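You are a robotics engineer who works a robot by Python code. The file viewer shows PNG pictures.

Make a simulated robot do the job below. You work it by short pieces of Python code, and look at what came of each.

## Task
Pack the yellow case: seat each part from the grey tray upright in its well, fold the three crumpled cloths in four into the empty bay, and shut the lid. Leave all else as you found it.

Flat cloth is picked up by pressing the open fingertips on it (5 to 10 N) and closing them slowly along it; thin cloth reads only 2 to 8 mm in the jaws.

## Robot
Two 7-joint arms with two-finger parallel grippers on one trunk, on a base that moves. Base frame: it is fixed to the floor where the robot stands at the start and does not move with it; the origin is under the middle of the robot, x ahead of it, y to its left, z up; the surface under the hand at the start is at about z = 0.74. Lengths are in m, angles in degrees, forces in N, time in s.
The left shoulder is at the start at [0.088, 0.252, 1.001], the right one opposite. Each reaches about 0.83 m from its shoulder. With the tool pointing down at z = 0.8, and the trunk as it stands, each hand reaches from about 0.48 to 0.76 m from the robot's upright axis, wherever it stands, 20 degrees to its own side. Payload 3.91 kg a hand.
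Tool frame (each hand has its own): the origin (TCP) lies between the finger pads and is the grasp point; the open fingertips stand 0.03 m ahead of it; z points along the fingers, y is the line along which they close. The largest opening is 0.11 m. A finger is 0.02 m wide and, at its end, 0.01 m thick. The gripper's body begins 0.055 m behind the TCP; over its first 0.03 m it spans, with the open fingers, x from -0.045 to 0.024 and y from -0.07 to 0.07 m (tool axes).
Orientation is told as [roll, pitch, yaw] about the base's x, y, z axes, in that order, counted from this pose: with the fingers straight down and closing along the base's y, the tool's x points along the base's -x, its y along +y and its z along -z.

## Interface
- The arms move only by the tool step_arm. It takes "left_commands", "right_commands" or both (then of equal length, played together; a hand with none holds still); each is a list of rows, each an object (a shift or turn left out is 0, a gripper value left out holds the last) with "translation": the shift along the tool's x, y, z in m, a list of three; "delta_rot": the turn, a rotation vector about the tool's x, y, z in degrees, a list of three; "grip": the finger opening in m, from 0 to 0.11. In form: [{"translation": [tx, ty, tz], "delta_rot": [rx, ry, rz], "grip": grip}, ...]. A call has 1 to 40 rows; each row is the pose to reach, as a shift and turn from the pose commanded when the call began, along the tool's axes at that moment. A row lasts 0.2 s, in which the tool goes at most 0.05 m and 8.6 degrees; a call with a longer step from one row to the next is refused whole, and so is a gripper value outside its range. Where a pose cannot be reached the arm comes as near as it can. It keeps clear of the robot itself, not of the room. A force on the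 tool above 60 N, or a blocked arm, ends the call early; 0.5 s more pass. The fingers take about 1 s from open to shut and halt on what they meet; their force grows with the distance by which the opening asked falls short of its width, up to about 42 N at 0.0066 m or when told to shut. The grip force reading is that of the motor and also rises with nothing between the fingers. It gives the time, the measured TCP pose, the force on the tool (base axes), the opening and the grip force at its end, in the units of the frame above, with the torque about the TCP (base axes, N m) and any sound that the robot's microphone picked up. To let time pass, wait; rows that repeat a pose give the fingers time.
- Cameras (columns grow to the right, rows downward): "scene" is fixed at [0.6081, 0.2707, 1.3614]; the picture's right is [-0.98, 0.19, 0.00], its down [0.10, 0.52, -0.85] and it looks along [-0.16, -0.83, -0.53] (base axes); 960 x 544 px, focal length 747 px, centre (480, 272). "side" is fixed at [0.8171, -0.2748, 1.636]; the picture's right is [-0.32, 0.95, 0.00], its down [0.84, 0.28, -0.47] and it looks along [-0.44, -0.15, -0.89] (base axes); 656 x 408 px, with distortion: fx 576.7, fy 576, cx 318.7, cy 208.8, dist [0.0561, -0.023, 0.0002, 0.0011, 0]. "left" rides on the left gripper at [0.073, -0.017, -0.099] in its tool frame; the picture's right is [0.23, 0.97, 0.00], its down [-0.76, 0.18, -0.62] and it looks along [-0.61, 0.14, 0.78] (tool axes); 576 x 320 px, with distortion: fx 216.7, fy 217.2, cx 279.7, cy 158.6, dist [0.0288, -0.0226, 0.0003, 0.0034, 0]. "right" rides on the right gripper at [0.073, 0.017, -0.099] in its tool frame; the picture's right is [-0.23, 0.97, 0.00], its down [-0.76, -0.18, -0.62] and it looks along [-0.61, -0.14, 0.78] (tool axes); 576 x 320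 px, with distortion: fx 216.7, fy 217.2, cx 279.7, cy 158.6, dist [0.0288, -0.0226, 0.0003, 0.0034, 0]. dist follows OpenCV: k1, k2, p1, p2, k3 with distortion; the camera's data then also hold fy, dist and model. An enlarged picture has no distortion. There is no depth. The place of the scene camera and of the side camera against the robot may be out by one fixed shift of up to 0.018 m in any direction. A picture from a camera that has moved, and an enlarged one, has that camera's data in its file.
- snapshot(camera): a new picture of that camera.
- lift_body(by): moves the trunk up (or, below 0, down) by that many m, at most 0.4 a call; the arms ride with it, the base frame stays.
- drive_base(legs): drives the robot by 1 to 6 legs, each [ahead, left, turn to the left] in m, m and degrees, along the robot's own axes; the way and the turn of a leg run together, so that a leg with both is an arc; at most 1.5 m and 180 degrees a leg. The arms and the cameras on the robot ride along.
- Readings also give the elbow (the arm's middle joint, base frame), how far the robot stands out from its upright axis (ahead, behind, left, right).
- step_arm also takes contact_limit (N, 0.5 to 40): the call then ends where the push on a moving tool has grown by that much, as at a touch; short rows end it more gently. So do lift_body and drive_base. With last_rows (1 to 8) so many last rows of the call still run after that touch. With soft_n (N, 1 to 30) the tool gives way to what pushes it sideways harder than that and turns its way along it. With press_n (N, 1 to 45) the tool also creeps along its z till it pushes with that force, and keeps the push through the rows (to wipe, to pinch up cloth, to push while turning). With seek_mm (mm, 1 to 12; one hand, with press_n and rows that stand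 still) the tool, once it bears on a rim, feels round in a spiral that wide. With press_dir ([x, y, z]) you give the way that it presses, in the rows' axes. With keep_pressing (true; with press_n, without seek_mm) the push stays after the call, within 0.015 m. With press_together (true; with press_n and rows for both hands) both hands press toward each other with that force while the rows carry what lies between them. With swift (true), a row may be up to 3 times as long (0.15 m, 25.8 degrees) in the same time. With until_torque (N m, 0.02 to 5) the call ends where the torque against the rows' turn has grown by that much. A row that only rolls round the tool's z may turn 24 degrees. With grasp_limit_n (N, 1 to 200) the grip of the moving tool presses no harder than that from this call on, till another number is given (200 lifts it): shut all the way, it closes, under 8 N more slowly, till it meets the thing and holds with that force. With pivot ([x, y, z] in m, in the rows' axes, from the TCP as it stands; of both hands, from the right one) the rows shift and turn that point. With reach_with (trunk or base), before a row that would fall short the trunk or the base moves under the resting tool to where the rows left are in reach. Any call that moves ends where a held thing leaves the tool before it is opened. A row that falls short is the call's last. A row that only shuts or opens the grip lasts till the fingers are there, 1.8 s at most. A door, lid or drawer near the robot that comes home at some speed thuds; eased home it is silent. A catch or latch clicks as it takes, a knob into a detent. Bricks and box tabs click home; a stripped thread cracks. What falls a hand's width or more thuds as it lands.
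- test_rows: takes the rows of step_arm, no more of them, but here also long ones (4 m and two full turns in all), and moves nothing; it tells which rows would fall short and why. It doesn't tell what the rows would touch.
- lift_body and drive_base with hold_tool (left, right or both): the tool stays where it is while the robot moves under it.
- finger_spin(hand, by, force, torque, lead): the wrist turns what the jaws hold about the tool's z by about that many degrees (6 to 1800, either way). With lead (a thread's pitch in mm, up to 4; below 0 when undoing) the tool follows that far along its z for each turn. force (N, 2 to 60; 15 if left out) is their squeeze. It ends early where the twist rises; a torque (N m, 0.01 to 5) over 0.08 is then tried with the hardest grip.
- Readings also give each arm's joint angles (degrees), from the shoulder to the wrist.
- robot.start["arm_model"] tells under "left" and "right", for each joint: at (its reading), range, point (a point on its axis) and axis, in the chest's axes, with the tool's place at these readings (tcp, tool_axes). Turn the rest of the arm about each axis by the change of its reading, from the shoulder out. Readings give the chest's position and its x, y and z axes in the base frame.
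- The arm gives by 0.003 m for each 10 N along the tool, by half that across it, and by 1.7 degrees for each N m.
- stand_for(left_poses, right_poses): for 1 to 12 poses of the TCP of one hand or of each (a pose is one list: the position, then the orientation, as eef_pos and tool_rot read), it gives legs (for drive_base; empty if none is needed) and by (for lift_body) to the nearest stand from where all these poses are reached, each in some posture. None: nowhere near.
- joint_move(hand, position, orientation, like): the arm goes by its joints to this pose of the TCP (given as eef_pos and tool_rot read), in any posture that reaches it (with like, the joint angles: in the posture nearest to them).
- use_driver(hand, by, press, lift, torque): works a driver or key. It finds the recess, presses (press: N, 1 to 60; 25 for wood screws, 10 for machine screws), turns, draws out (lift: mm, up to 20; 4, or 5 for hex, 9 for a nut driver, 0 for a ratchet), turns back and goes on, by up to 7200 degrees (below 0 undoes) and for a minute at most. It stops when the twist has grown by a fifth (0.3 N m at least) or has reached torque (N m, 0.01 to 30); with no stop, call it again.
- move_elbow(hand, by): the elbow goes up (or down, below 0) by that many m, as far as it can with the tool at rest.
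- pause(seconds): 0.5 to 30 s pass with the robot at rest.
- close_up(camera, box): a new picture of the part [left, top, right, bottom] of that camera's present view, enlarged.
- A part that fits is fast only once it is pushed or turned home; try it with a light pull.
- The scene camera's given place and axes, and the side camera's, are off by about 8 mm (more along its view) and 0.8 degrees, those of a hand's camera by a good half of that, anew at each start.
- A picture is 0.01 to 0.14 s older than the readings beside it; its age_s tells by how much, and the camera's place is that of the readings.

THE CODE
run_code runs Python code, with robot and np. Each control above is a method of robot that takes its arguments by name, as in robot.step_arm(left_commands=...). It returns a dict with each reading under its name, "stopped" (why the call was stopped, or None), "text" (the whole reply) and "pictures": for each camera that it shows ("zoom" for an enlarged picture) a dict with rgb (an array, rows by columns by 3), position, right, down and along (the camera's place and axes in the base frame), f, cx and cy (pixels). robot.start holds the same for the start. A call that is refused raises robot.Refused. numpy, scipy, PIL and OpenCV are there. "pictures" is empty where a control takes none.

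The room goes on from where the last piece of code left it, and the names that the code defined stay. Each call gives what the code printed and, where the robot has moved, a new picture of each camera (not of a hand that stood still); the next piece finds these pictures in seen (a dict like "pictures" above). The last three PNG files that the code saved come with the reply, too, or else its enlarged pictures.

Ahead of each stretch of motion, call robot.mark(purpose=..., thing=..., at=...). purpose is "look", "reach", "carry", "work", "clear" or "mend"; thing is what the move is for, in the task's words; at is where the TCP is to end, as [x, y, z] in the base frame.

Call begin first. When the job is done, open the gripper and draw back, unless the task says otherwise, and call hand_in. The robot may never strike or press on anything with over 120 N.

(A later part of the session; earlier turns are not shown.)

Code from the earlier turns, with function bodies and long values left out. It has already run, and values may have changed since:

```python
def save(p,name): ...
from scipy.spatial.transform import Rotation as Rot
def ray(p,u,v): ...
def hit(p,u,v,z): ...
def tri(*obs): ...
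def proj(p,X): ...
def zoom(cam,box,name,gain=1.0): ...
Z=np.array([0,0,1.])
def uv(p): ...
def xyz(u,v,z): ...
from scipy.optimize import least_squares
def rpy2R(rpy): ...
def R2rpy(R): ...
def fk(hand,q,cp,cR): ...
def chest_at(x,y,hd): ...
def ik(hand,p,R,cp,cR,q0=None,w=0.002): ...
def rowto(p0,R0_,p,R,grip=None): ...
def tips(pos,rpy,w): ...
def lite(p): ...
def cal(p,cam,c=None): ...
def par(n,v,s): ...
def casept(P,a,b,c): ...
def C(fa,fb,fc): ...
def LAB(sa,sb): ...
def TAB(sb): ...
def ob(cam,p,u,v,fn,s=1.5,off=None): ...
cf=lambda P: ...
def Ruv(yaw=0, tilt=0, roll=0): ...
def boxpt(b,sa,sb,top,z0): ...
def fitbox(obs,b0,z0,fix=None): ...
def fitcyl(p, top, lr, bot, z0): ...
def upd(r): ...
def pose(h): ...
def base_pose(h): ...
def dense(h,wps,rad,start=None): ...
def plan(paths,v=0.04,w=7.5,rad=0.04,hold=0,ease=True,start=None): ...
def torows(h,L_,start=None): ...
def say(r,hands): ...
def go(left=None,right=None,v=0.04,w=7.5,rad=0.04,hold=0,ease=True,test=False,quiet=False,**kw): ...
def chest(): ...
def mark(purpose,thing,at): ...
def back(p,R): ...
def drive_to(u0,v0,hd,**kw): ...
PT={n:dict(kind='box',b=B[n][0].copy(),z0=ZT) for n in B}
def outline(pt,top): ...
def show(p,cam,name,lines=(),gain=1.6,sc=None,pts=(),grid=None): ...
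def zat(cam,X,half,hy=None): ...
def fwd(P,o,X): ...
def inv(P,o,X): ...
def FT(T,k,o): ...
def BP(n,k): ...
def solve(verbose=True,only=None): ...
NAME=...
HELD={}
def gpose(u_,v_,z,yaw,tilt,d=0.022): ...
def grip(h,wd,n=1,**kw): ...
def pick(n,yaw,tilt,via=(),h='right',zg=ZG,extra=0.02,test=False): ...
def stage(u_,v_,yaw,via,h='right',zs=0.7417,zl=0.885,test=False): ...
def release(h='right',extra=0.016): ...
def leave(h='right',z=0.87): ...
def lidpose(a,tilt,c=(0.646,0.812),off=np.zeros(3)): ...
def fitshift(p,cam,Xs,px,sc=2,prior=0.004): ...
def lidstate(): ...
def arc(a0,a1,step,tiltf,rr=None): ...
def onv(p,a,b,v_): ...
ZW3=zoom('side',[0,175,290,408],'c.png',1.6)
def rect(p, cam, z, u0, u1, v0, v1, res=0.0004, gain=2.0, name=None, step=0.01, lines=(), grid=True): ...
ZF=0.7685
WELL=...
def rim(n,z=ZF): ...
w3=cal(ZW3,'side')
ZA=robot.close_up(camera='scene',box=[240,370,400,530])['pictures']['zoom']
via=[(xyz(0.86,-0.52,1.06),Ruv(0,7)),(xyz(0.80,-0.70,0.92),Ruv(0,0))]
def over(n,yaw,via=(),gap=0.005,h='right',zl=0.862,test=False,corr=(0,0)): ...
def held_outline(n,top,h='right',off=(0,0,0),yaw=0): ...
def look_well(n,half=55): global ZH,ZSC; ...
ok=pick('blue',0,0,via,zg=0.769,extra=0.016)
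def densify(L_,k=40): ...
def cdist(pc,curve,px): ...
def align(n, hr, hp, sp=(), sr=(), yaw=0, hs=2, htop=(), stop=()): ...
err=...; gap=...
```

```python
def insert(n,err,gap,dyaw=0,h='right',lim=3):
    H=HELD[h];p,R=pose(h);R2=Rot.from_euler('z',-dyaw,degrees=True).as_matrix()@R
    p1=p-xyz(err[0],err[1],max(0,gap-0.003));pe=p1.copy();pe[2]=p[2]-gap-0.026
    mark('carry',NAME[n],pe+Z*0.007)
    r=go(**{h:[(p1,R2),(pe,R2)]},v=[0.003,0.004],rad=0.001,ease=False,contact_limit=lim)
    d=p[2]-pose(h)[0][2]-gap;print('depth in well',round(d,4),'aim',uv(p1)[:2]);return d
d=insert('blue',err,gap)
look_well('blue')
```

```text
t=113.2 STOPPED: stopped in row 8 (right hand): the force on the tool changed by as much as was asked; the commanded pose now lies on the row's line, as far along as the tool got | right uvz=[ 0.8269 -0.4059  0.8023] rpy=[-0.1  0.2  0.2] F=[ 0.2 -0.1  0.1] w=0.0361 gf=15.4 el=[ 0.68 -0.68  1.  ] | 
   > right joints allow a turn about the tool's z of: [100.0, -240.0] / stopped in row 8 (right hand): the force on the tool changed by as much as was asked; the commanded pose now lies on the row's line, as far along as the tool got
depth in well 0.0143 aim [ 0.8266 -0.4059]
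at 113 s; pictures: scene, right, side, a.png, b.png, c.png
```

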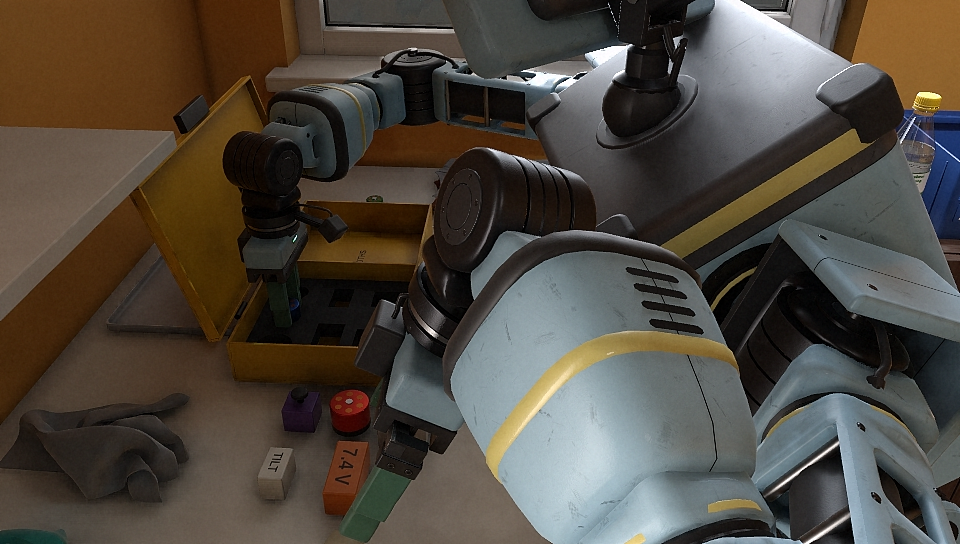

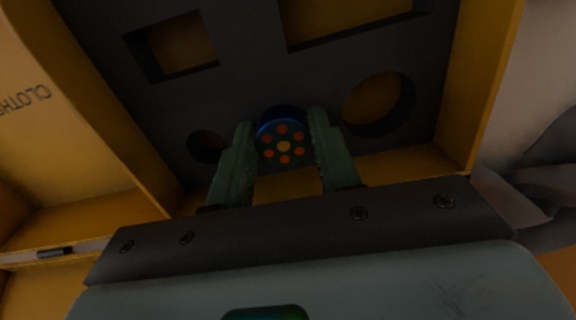

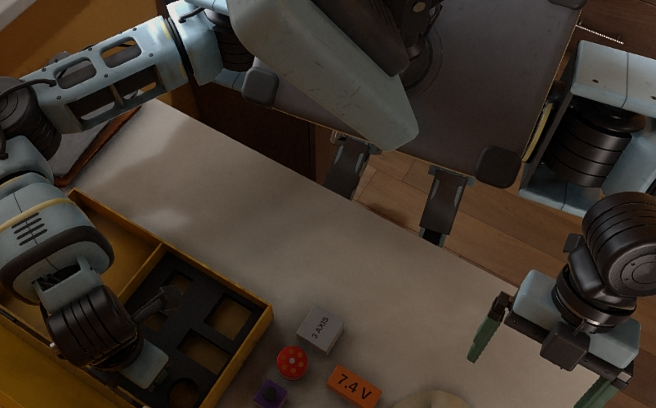

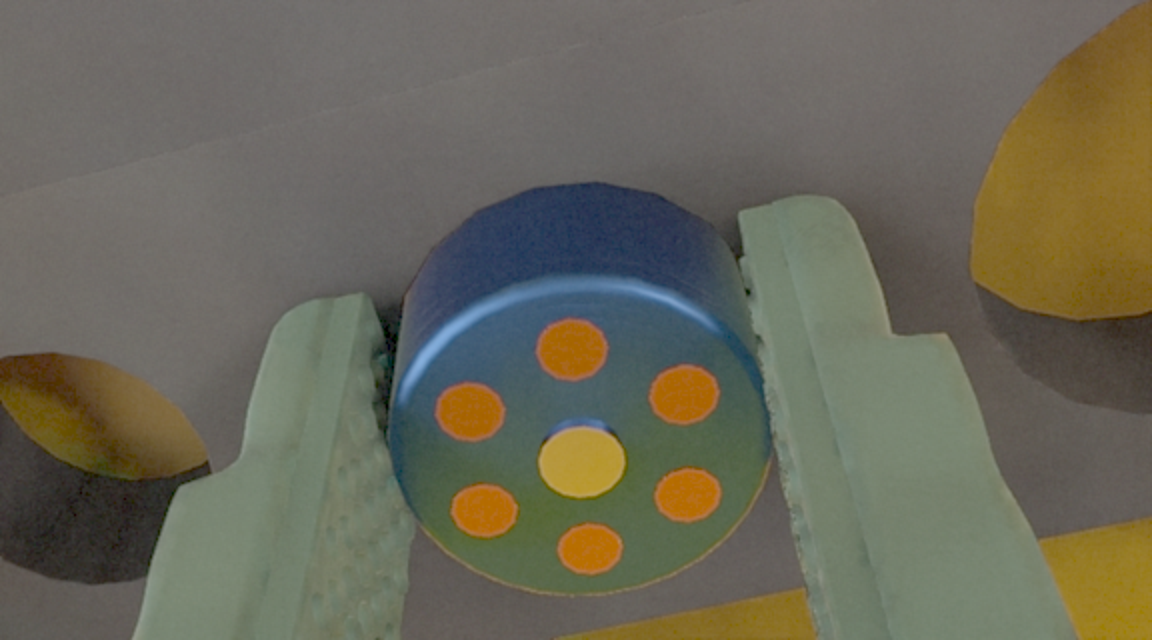

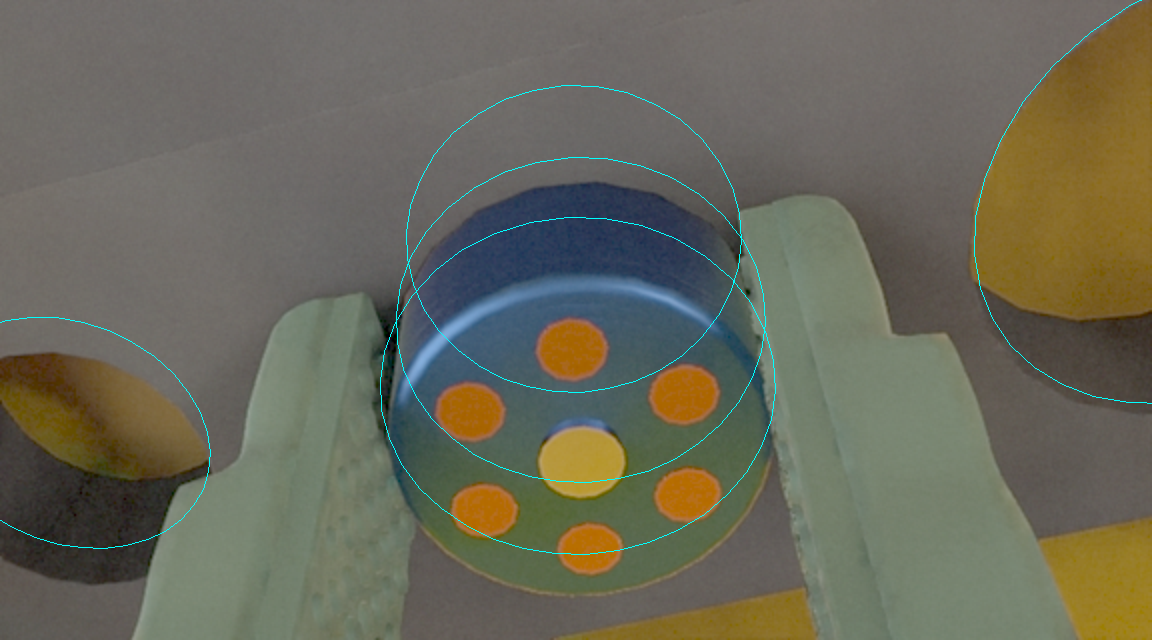

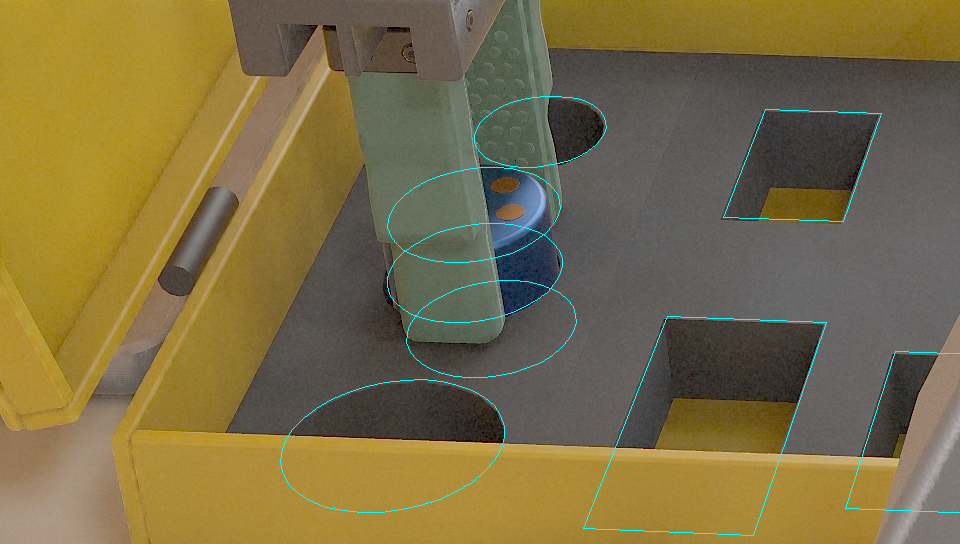

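```python
def seated(n,top=1):
    w=WELL[n];b=PT[n]['b'].copy();b[:3]=[w[0],w[1],0];return outline(dict(kind=PT[n]['kind'],b=b,z0=0.7457),top)
def check(n,name='a.png'):
    z=zat('scene',rim(n),80);show(z,'scene',name,[seated(n)],gain=2.2);return z
release(extra=0.006)
z=check('blue')
```

```text
at 114 s; pictures: scene, right, side, a.png
```

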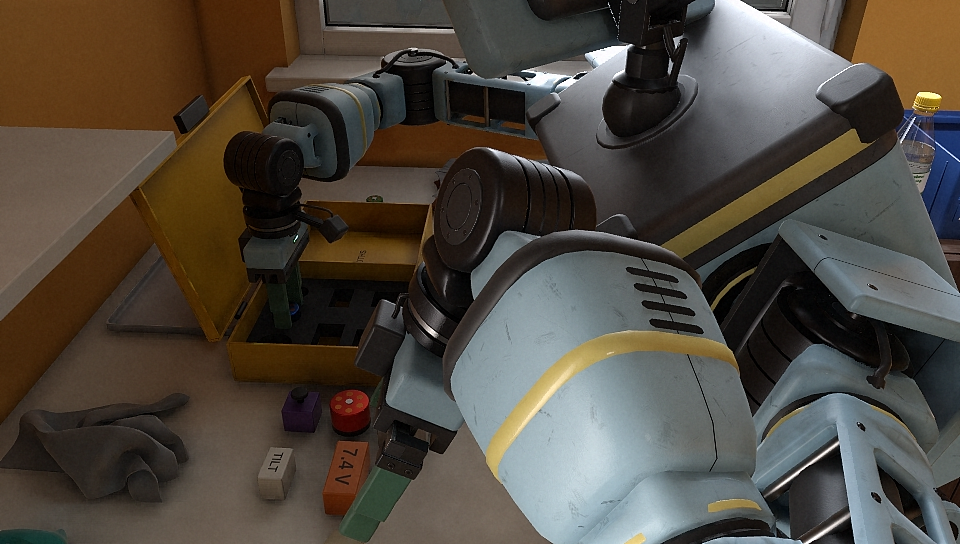

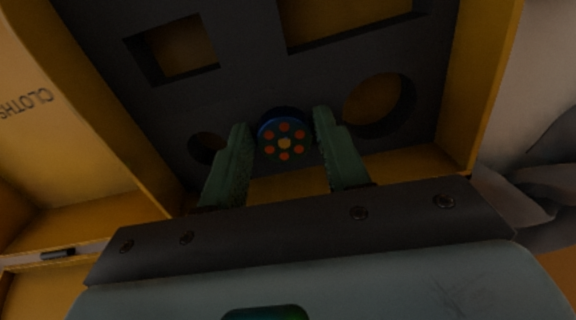

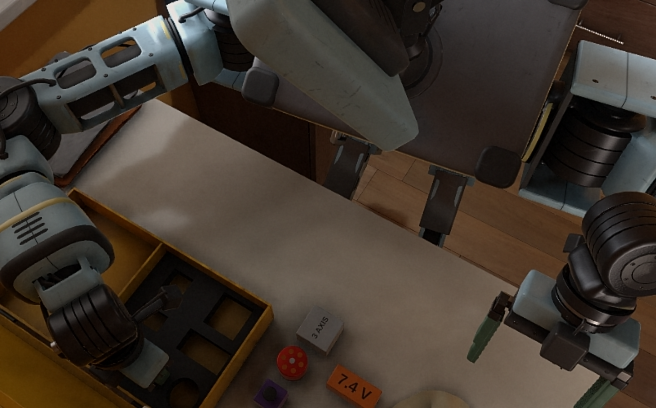

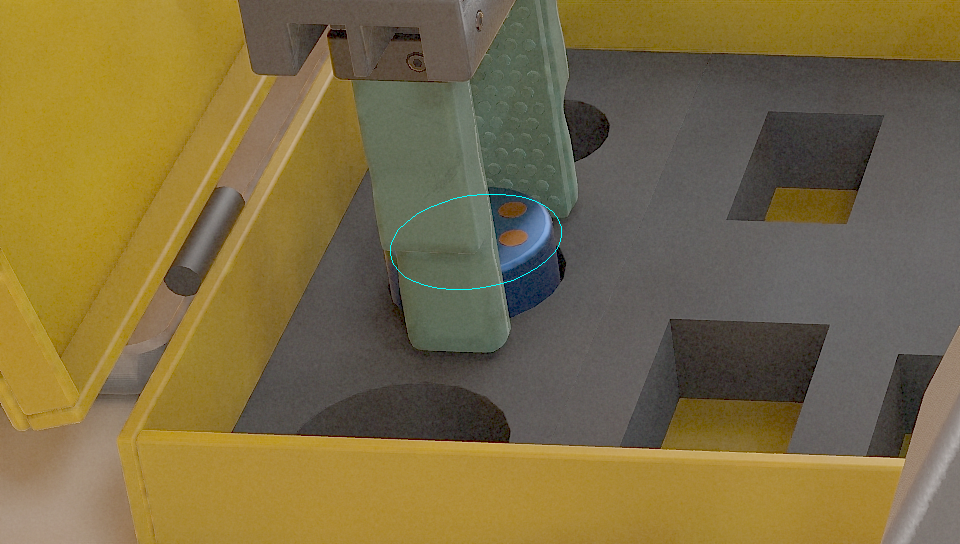

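```python
via=[leave(z=0.86),(xyz(0.80,-0.58,0.865),Ruv(0,0))]
ok=pick('green',0,0,via,zg=0.772,extra=0.016);print(ok)
if ok:
    r=over('green',0,[(0.80,-0.60)],corr=(-0.001,0))
    look_well('green')
```

```text
t=117.9 right uvz=[ 0.7691 -0.7503  0.7933] rpy=[ 0.2 -0.2  0.2] F=[-0.1  0.1 -0.1] w=0.0281 gf=15.2 el=[ 0.48 -0.84  1.01] | 
   > right joints allow a turn about the tool's z of: [150.0, -190.0]
True
t=121.0 right uvz=[ 0.8281 -0.4641  0.8246] rpy=[-0.2  0.2  0. ] F=[-0.2 -0.  -0.9] w=0.0281 gf=15.6 el=[ 0.66 -0.72  1.01] | 
   > right joints allow a turn about the tool's z of: [110.0, -230.0]
at 121 s; pictures: scene, right, side, a.png, b.png, c.png
```

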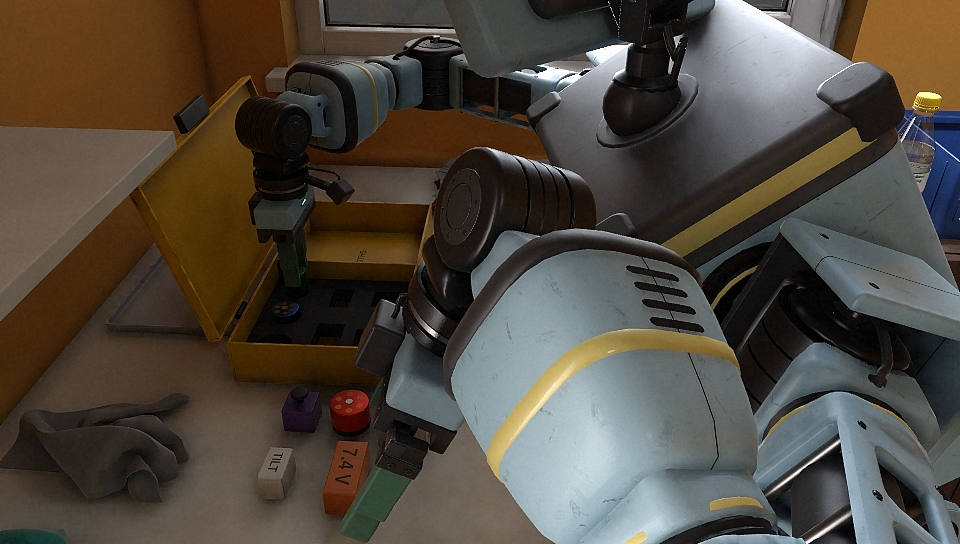

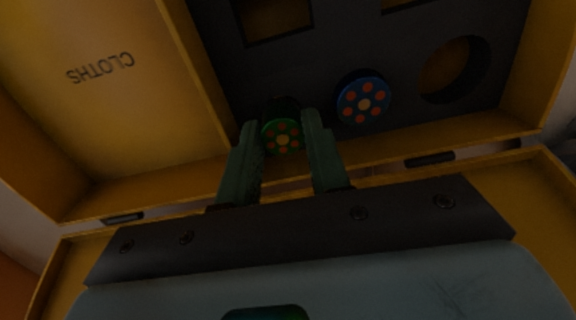

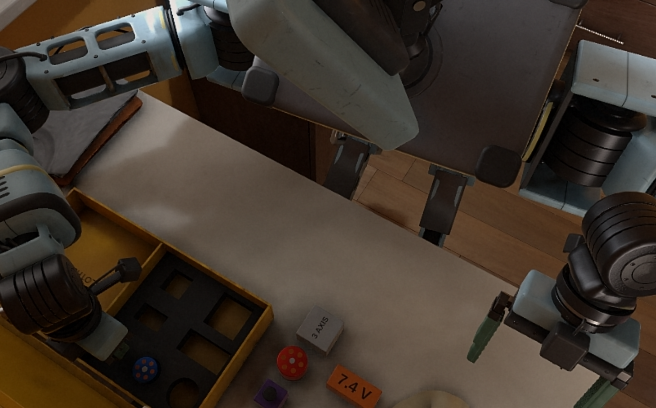

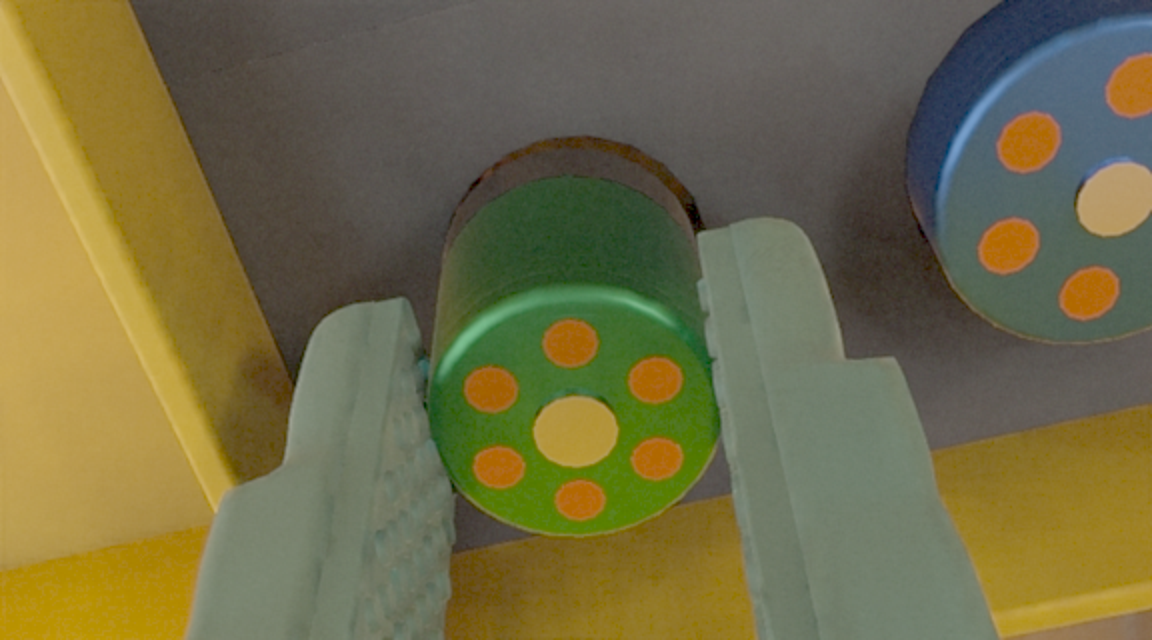

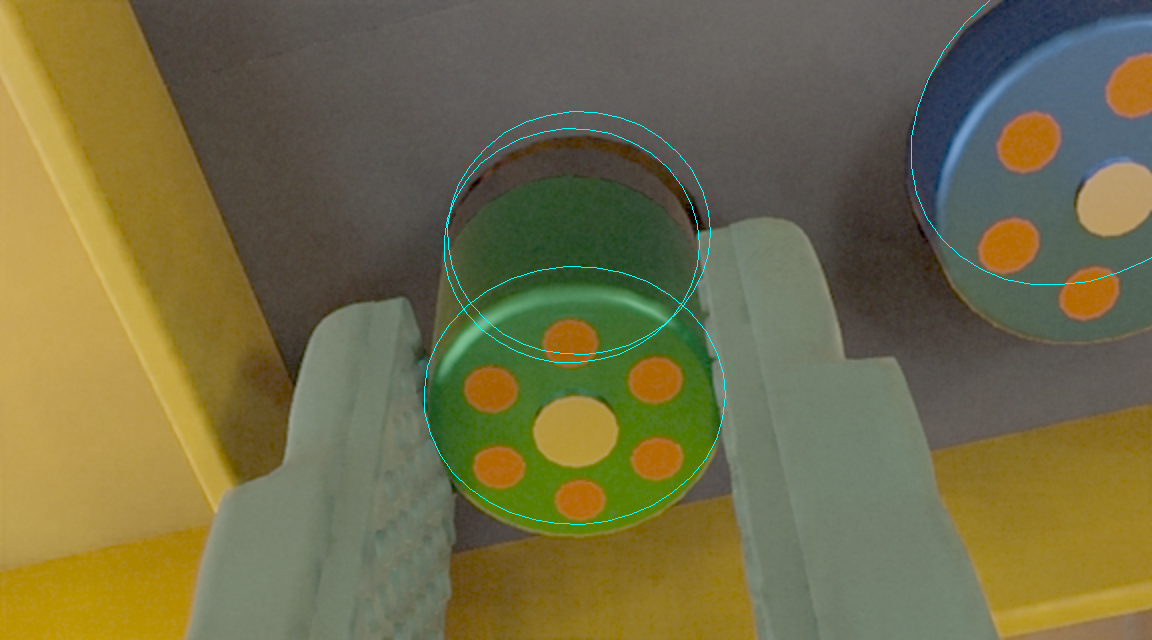

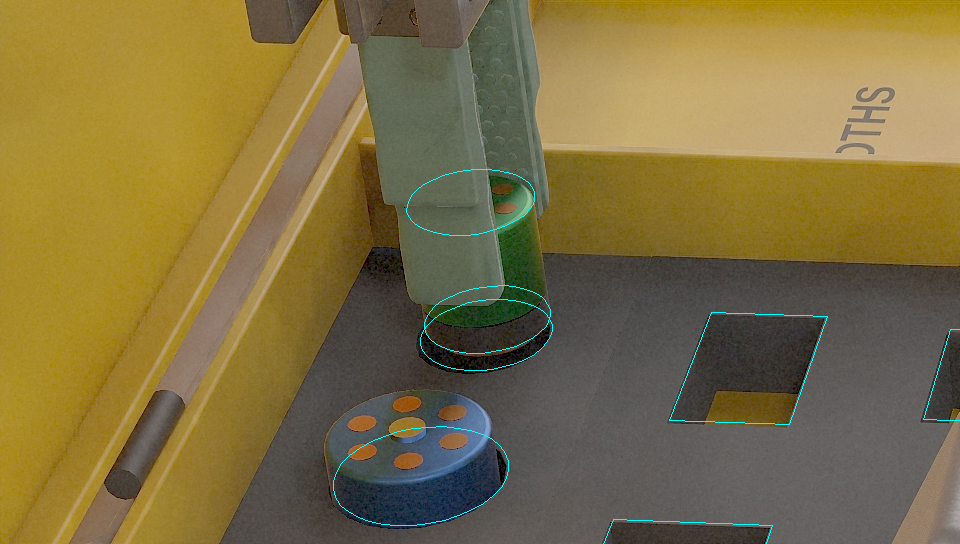

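```python
def finish(n,d,extra=0.006):
    if d>0.010: release(extra=extra);check(n);return True
    look_well(n);return False
err,gap,dy=align('green',[(455,208),(490,165),(580,135),(640,150),(680,180),(703,224)],[(450,228),(490,177),(570,145),(640,163),(690,215)],[(424,333),(480,354),(530,340),(550,318)],[(417,345),(475,372),(551,330)])
d=insert('green',err,gap);finish('green',d)
```

```text
cam shift [ 0.0019 -0.0008  0.0011] part shift [-0.0006  0.0007  0.0003] yaw -0.0 max res 1.2 | part minus well [-0.0011 -0.0001] gap 0.0041
t=123.1 STOPPED: stopped in row 8 (right hand): the force on the tool changed by as much as was asked; the commanded pose now lies on the row's line, as far along as the tool got | right uvz=[ 0.8294 -0.4629  0.8018] rpy=[-0.2  0.2  0. ] F=[-0.3  0.3  0.3] w=0.0281 gf=15.6 el=[ 0.66 -0.72  1.  ] | 
   > right joints allow a turn about the tool's z of: [110.0, -230.0] / stopped in row 8 (right hand): the force on the tool changed by as much as was asked; the commanded pose now lies on the row's line, as far along as the tool got
depth in well 0.0187 aim [ 0.8292 -0.464 ]
at 124 s; pictures: scene, right, side, a.png
```

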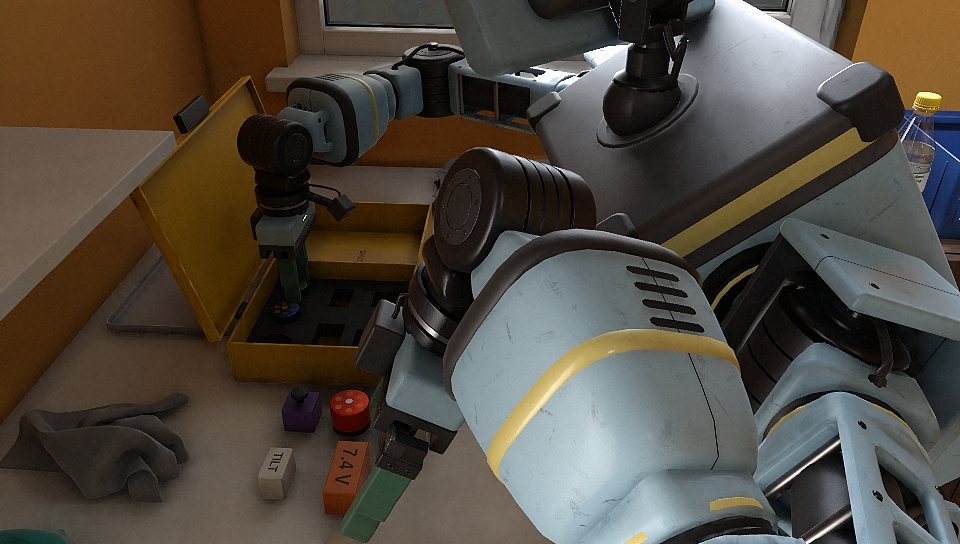

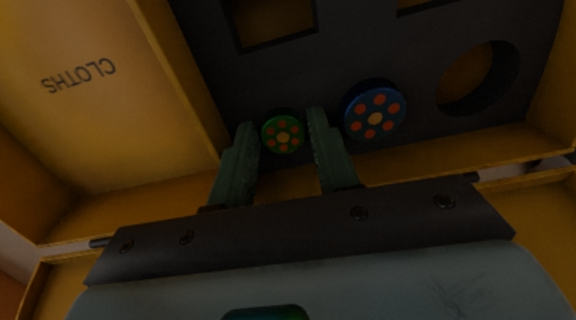

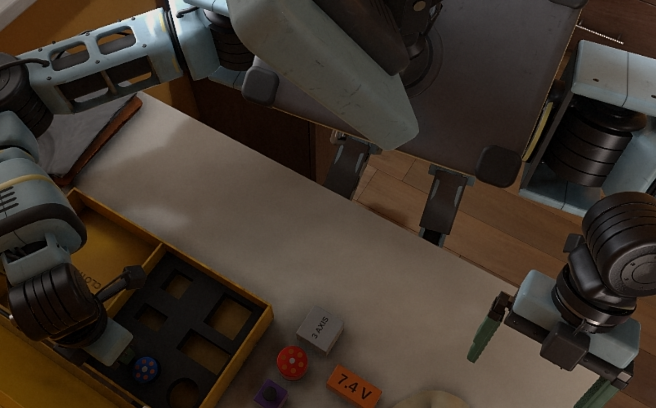

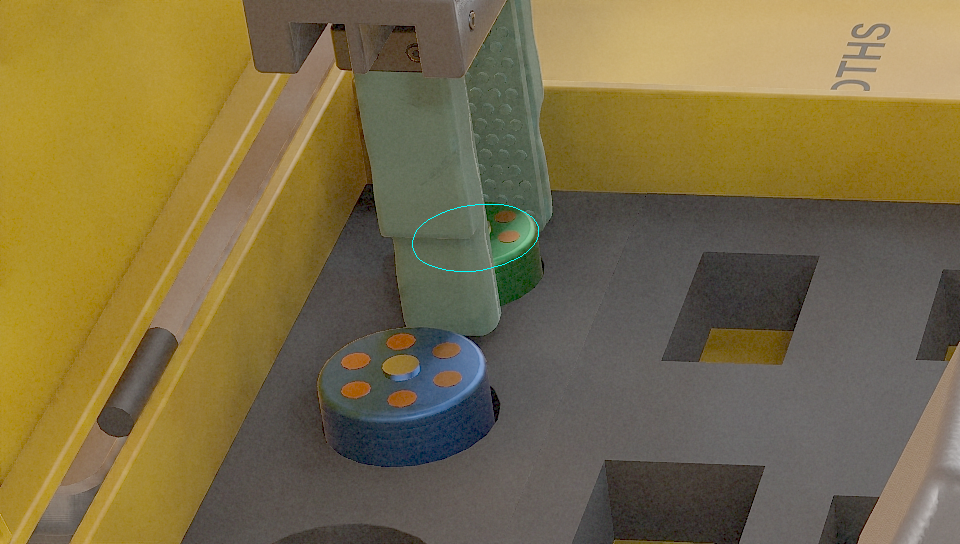

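```python
via=[leave(z=0.86),(xyz(0.765,-0.36,0.865),Ruv(0,0))]
PT['purple']['b'][0]=0.7655
ok=pick('purple',0,0,via,zg=0.769,extra=0.016);print(ok)
if ok:
    r=over('purple',0,[])
    look_well('purple')
```

```text
t=127.3 right uvz=[ 0.7655 -0.2353  0.7914] rpy=[ 0.1 -0.1  0.2] F=[-0.2  0.1 -0.3] w=0.0353 gf=14.4 el=[ 0.72 -0.54  0.99] | 
   > right joints allow a turn about the tool's z of: [80.0, -260.0]
True
t=129.8 right uvz=[ 0.7008 -0.4539  0.823 ] rpy=[-0.1  0.2  0. ] F=[-0.1  0.1 -0.6] w=0.0353 gf=14.8 el=[ 0.63 -0.75  1.  ] | 
   > right joints allow a turn about the tool's z of: [90.0, -250.0]
at 130 s; pictures: scene, right, side, a.png, b.png, c.png
```

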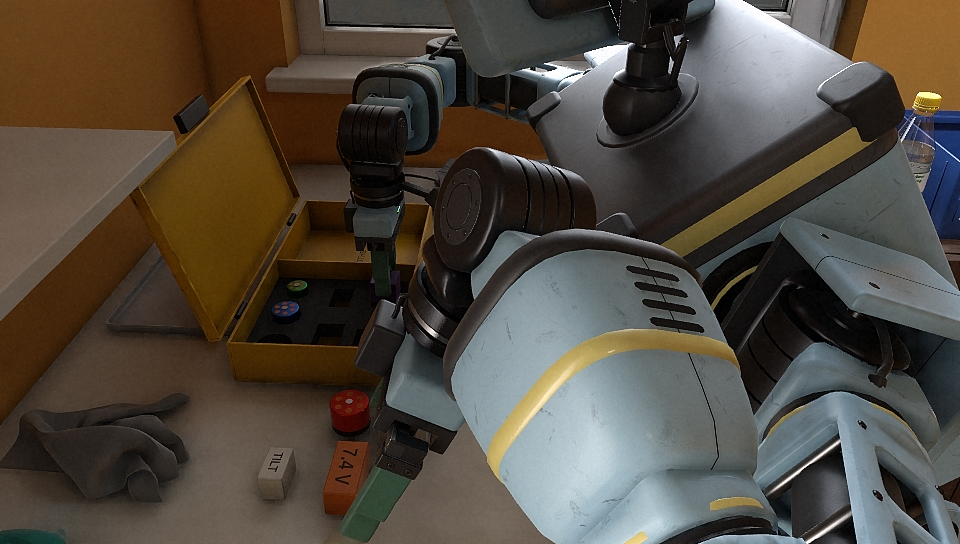

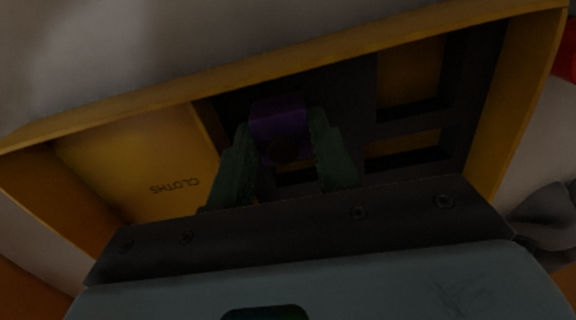

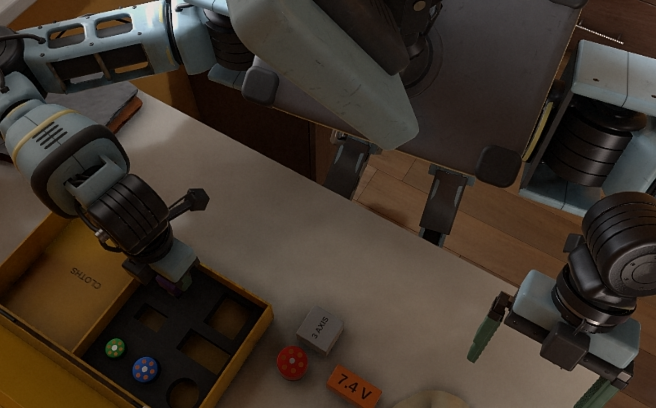

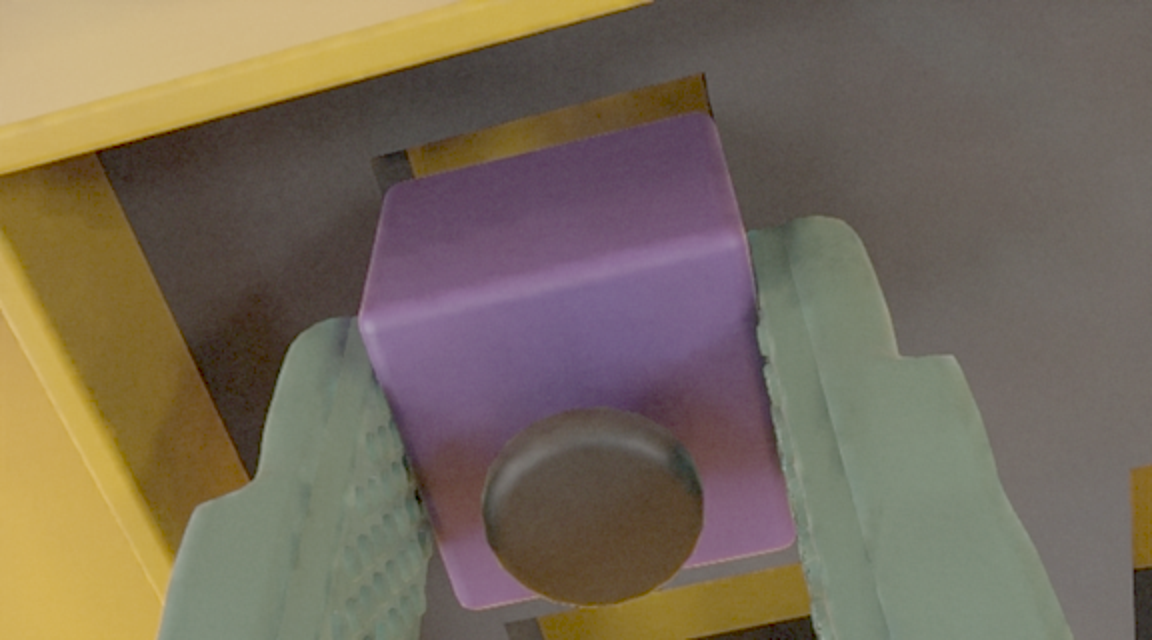

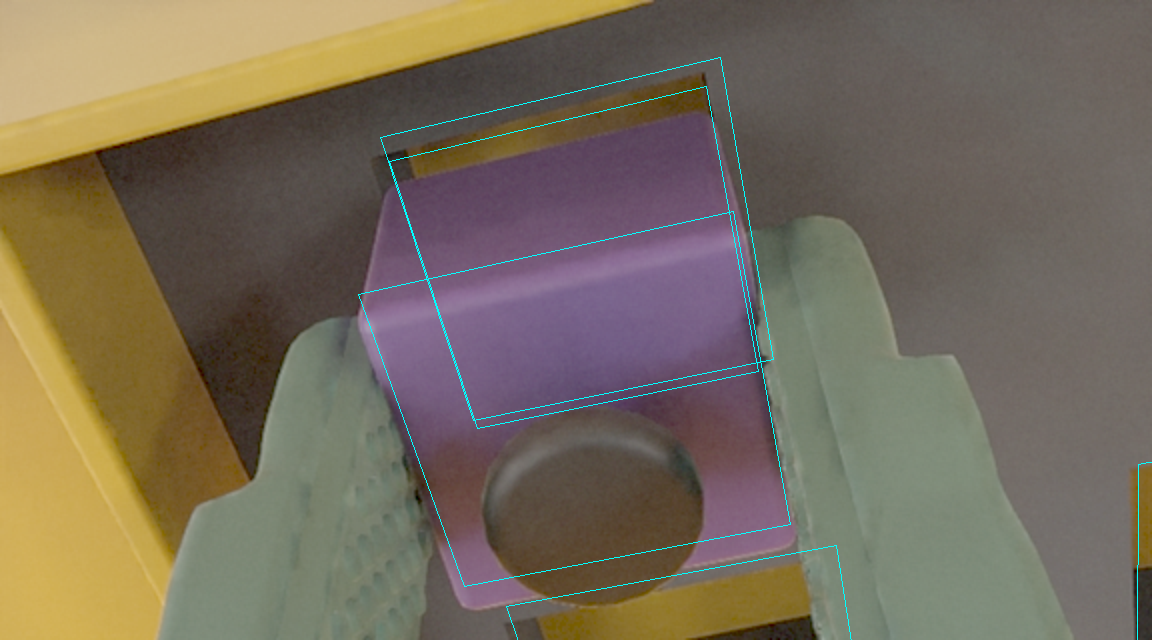

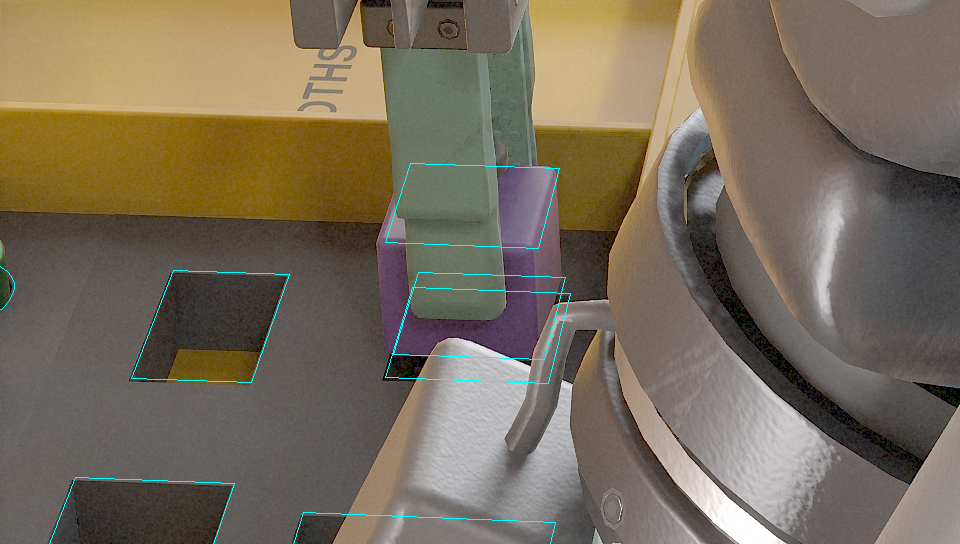

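```python
PT['purple']['b'][3:5]=0.0356;PT['grey']['b'][3:5]=0.0539;PT['orange']['b'][3:5]=[0.034,0.074];PT['white']['b'][3:5]=[0.026,0.0437]
err,gap,dy=align('purple',[(390,153),(540,113),(690,76),(378,178),(708,95)],[(420,178),(550,146),(690,112)],[(400,356),(520,360)],[(388,368),(405,380)],htop=[(380,380),(450,575),(760,330),(790,520),(500,604),(760,551)],stop=[(383,228),(548,210),(520,166)])
d=insert('purple',err,gap,dy if abs(dy)>0.7 else 0);finish('purple',d)
```

```text
cam shift [ 0.0021 -0.002  -0.0015] part shift [0.0008 0.0016 0.001 ] yaw 0.07 max res 1.58 | part minus well [0.0003 0.0013] gap 0.0062
t=132.0 STOPPED: stopped in row 8 (right hand): the force on the tool changed by as much as was asked; the commanded pose now lies on the row's line, as far along as the tool got | right uvz=[ 0.7007 -0.4548  0.8004] rpy=[0.  0.1 0.2] F=[0.1 0.5 0.4] w=0.0353 gf=14.7 el=[ 0.63 -0.75  1.  ] | 
   > right joints allow a turn about the tool's z of: [90.0, -250.0] / stopped in row 8 (right hand): the force on the tool changed by as much as was asked; the commanded pose now lies on the row's line, as far along as the tool got
depth in well 0.0164 aim [ 0.7005 -0.4552]
at 133 s; pictures: scene, right, side, a.png
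```

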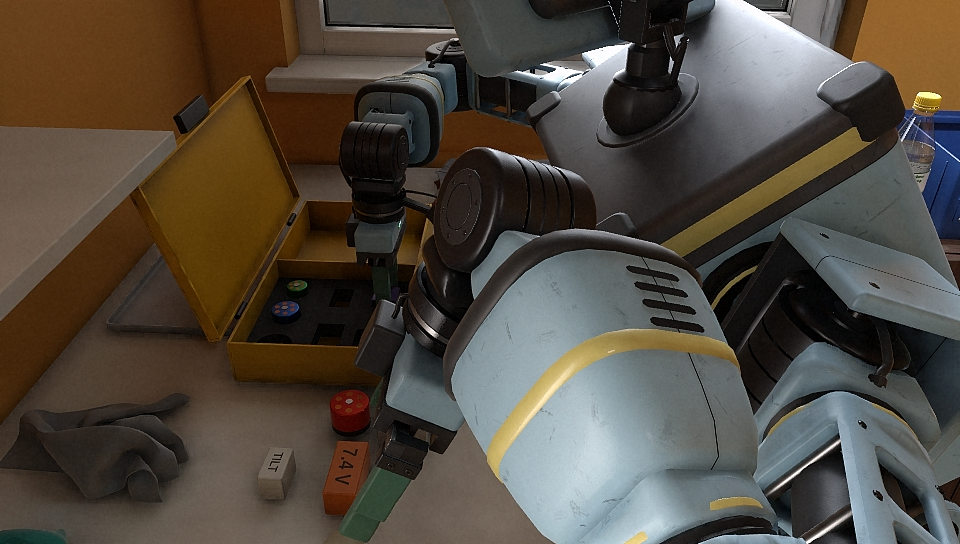

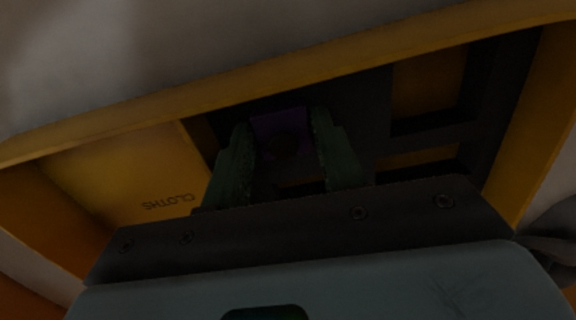

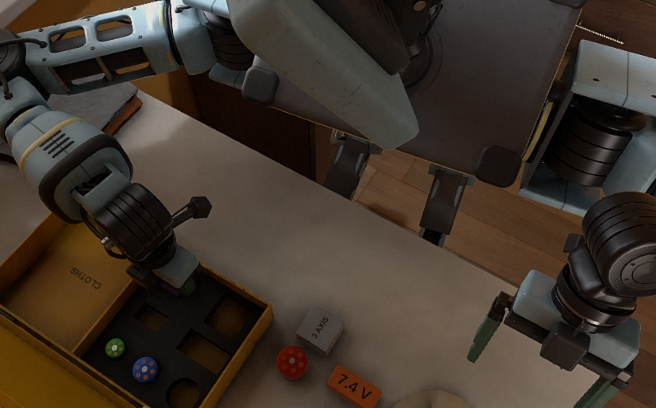

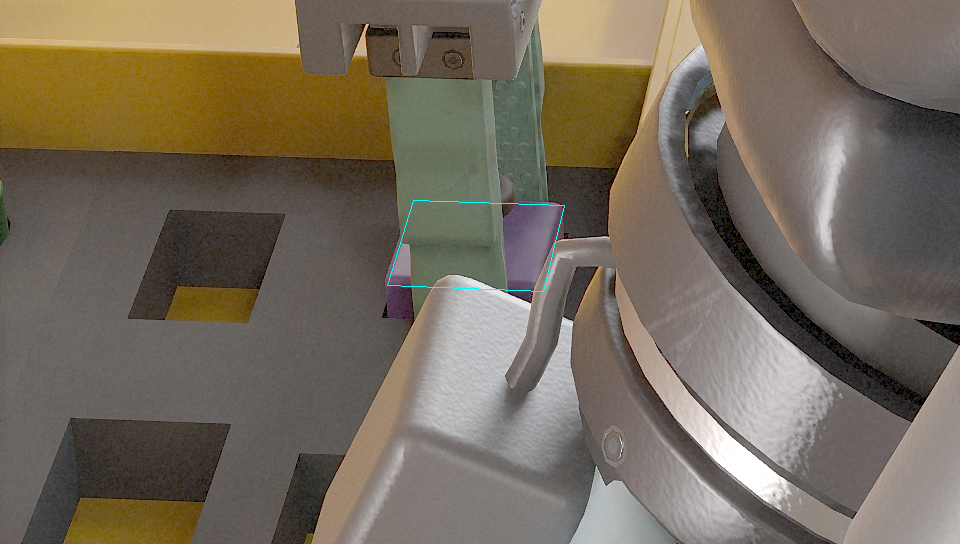

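```python
via=[leave(z=0.862),(xyz(0.74,-0.27,0.865),Ruv(0,0))]
ok=pick('white',0,0,via,zg=0.771,extra=0.016);print(ok)
if ok:
    r=over('white',0,[(0.755,-0.30)],corr=(0,-0.0007))
    look_well('white')
```

```text
t=136.8 right uvz=[ 0.7671 -0.1401  0.7927] rpy=[-0.1 -0.2  0.2] F=[ 0.  -0.2 -0.1] w=0.0433 gf=15.9 el=[ 0.71 -0.44  1.  ] | 
   > right joints allow a turn about the tool's z of: [90.0, -250.0]
True
t=139.7 right uvz=[ 0.7643 -0.4547  0.8241] rpy=[-0.   0.4  0.1] F=[-0.2  0.3 -0.6] w=0.0433 gf=15.4 el=[ 0.64 -0.74  1.01] | 
   > right joints allow a turn about the tool's z of: [100.0, -240.0]
at 140 s; pictures: scene, right, side, a.png, b.png, c.png
```

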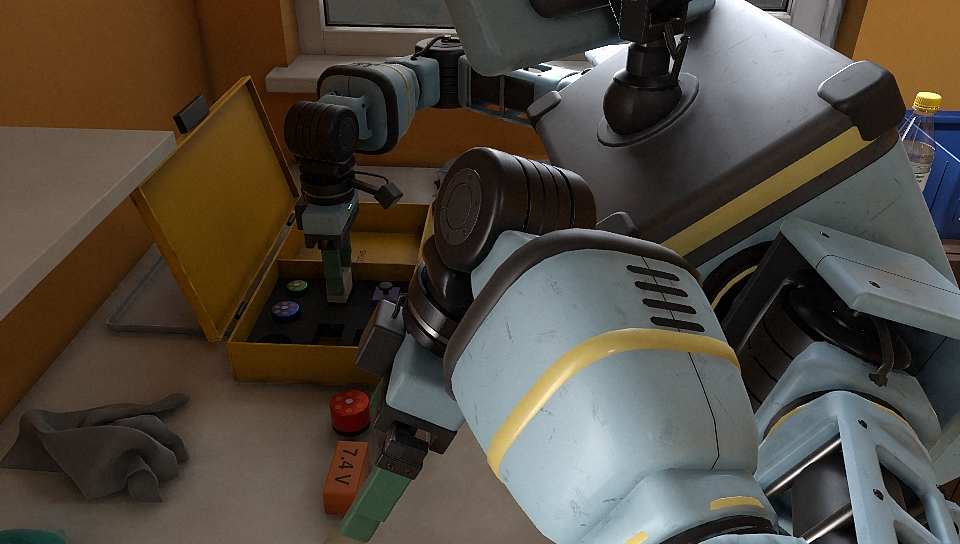

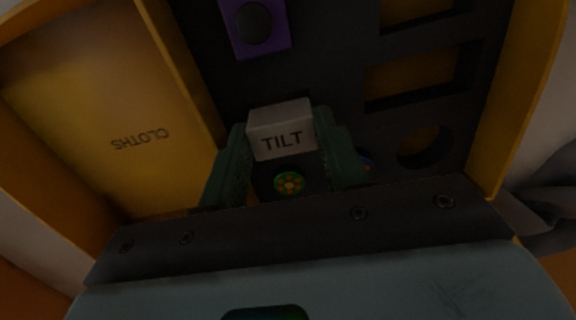

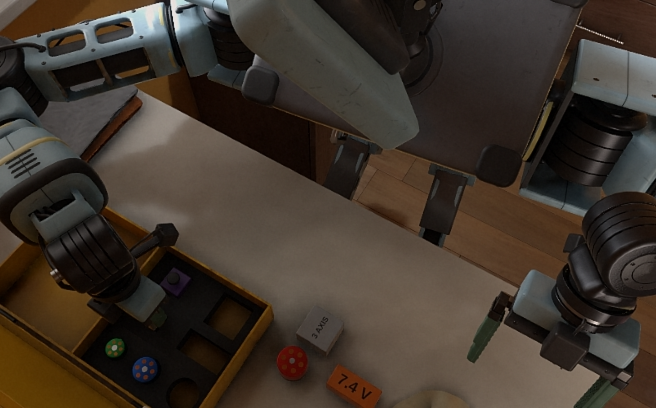

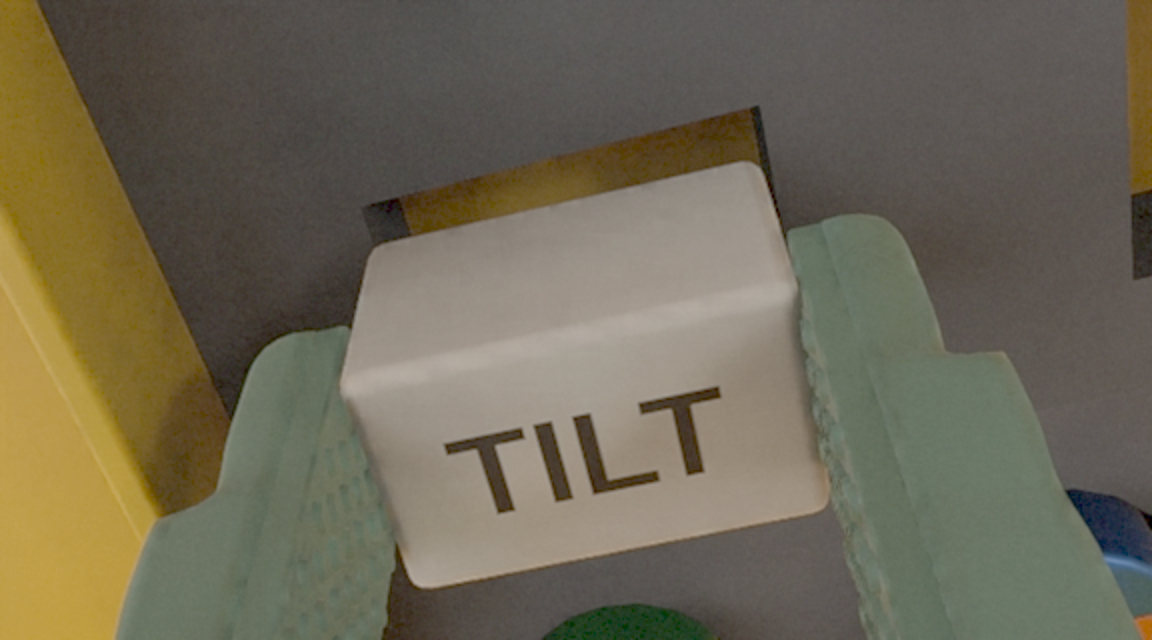

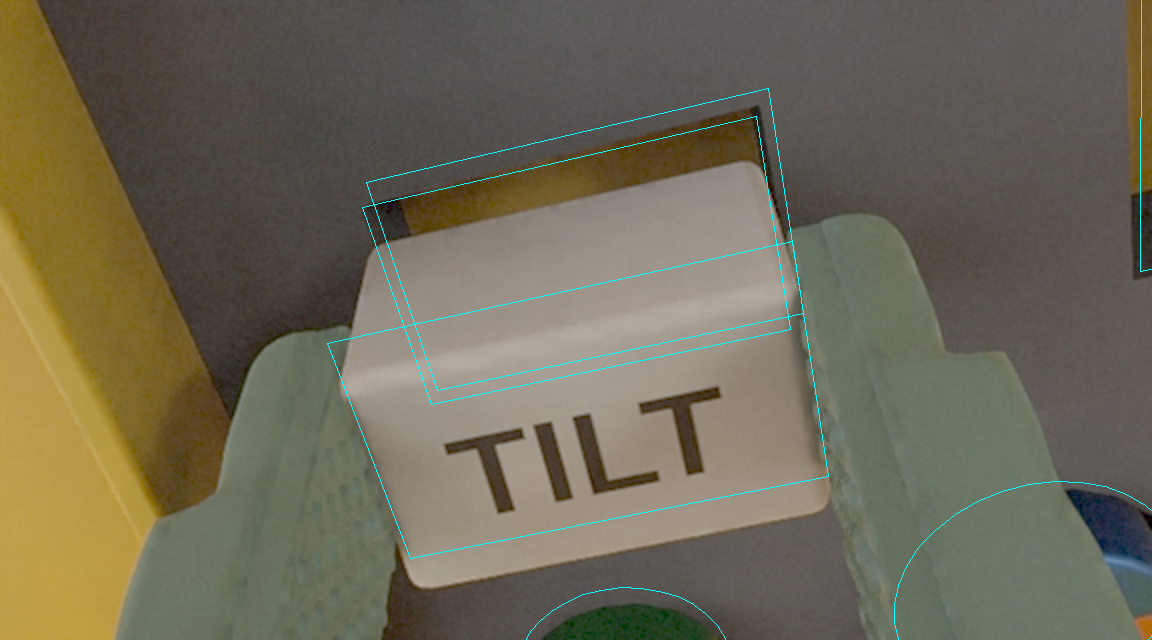

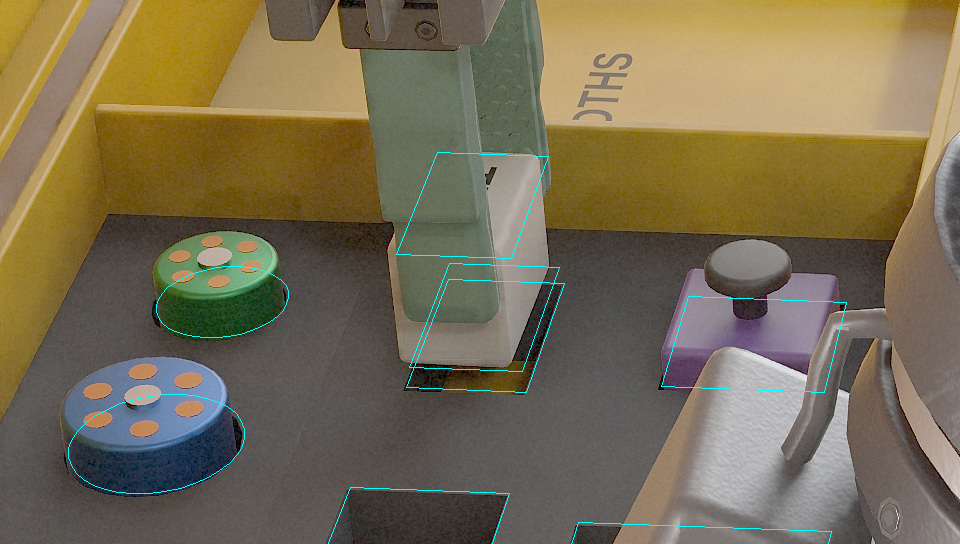

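```python
err,gap,dy=align('white',[(380,203),(560,155),(740,110),(368,228),(766,140)],[(410,235),(570,199),(720,164)],[(420,362),(490,365),(525,332),(545,282)],[(409,375),(450,391),(500,393),(538,355),(555,303)],htop=[(362,440),(400,545),(812,390),(825,470),(470,580),(780,521)],stop=[(391,245),(500,154)])
d=insert('white',err,gap,dy if abs(dy)>0.7 else 0);finish('white',d)
```

```text
cam shift [ 0.0026 -0.0014 -0.0012] part shift [0.0014 0.0011 0.0017] yaw -0.07 max res 2.37 | part minus well [ 0.0016 -0.    ] gap 0.006
t=141.9 STOPPED: stopped in row 8 (right hand): the force on the tool changed by as much as was asked; the commanded pose now lies on the row's line, as far along as the tool got | right uvz=[ 0.7625 -0.4543  0.8016] rpy=[0.1 0.4 0. ] F=[-0.1  0.4  0.1] w=0.0433 gf=15.7 el=[ 0.64 -0.74  1.  ] | 
   > right joints allow a turn about the tool's z of: [100.0, -240.0] / stopped in row 8 (right hand): the force on the tool changed by as much as was asked; the commanded pose now lies on the row's line, as far along as the tool got
depth in well 0.0165 aim [ 0.7627 -0.4547]
at 142 s; pictures: scene, right, side, a.png
```

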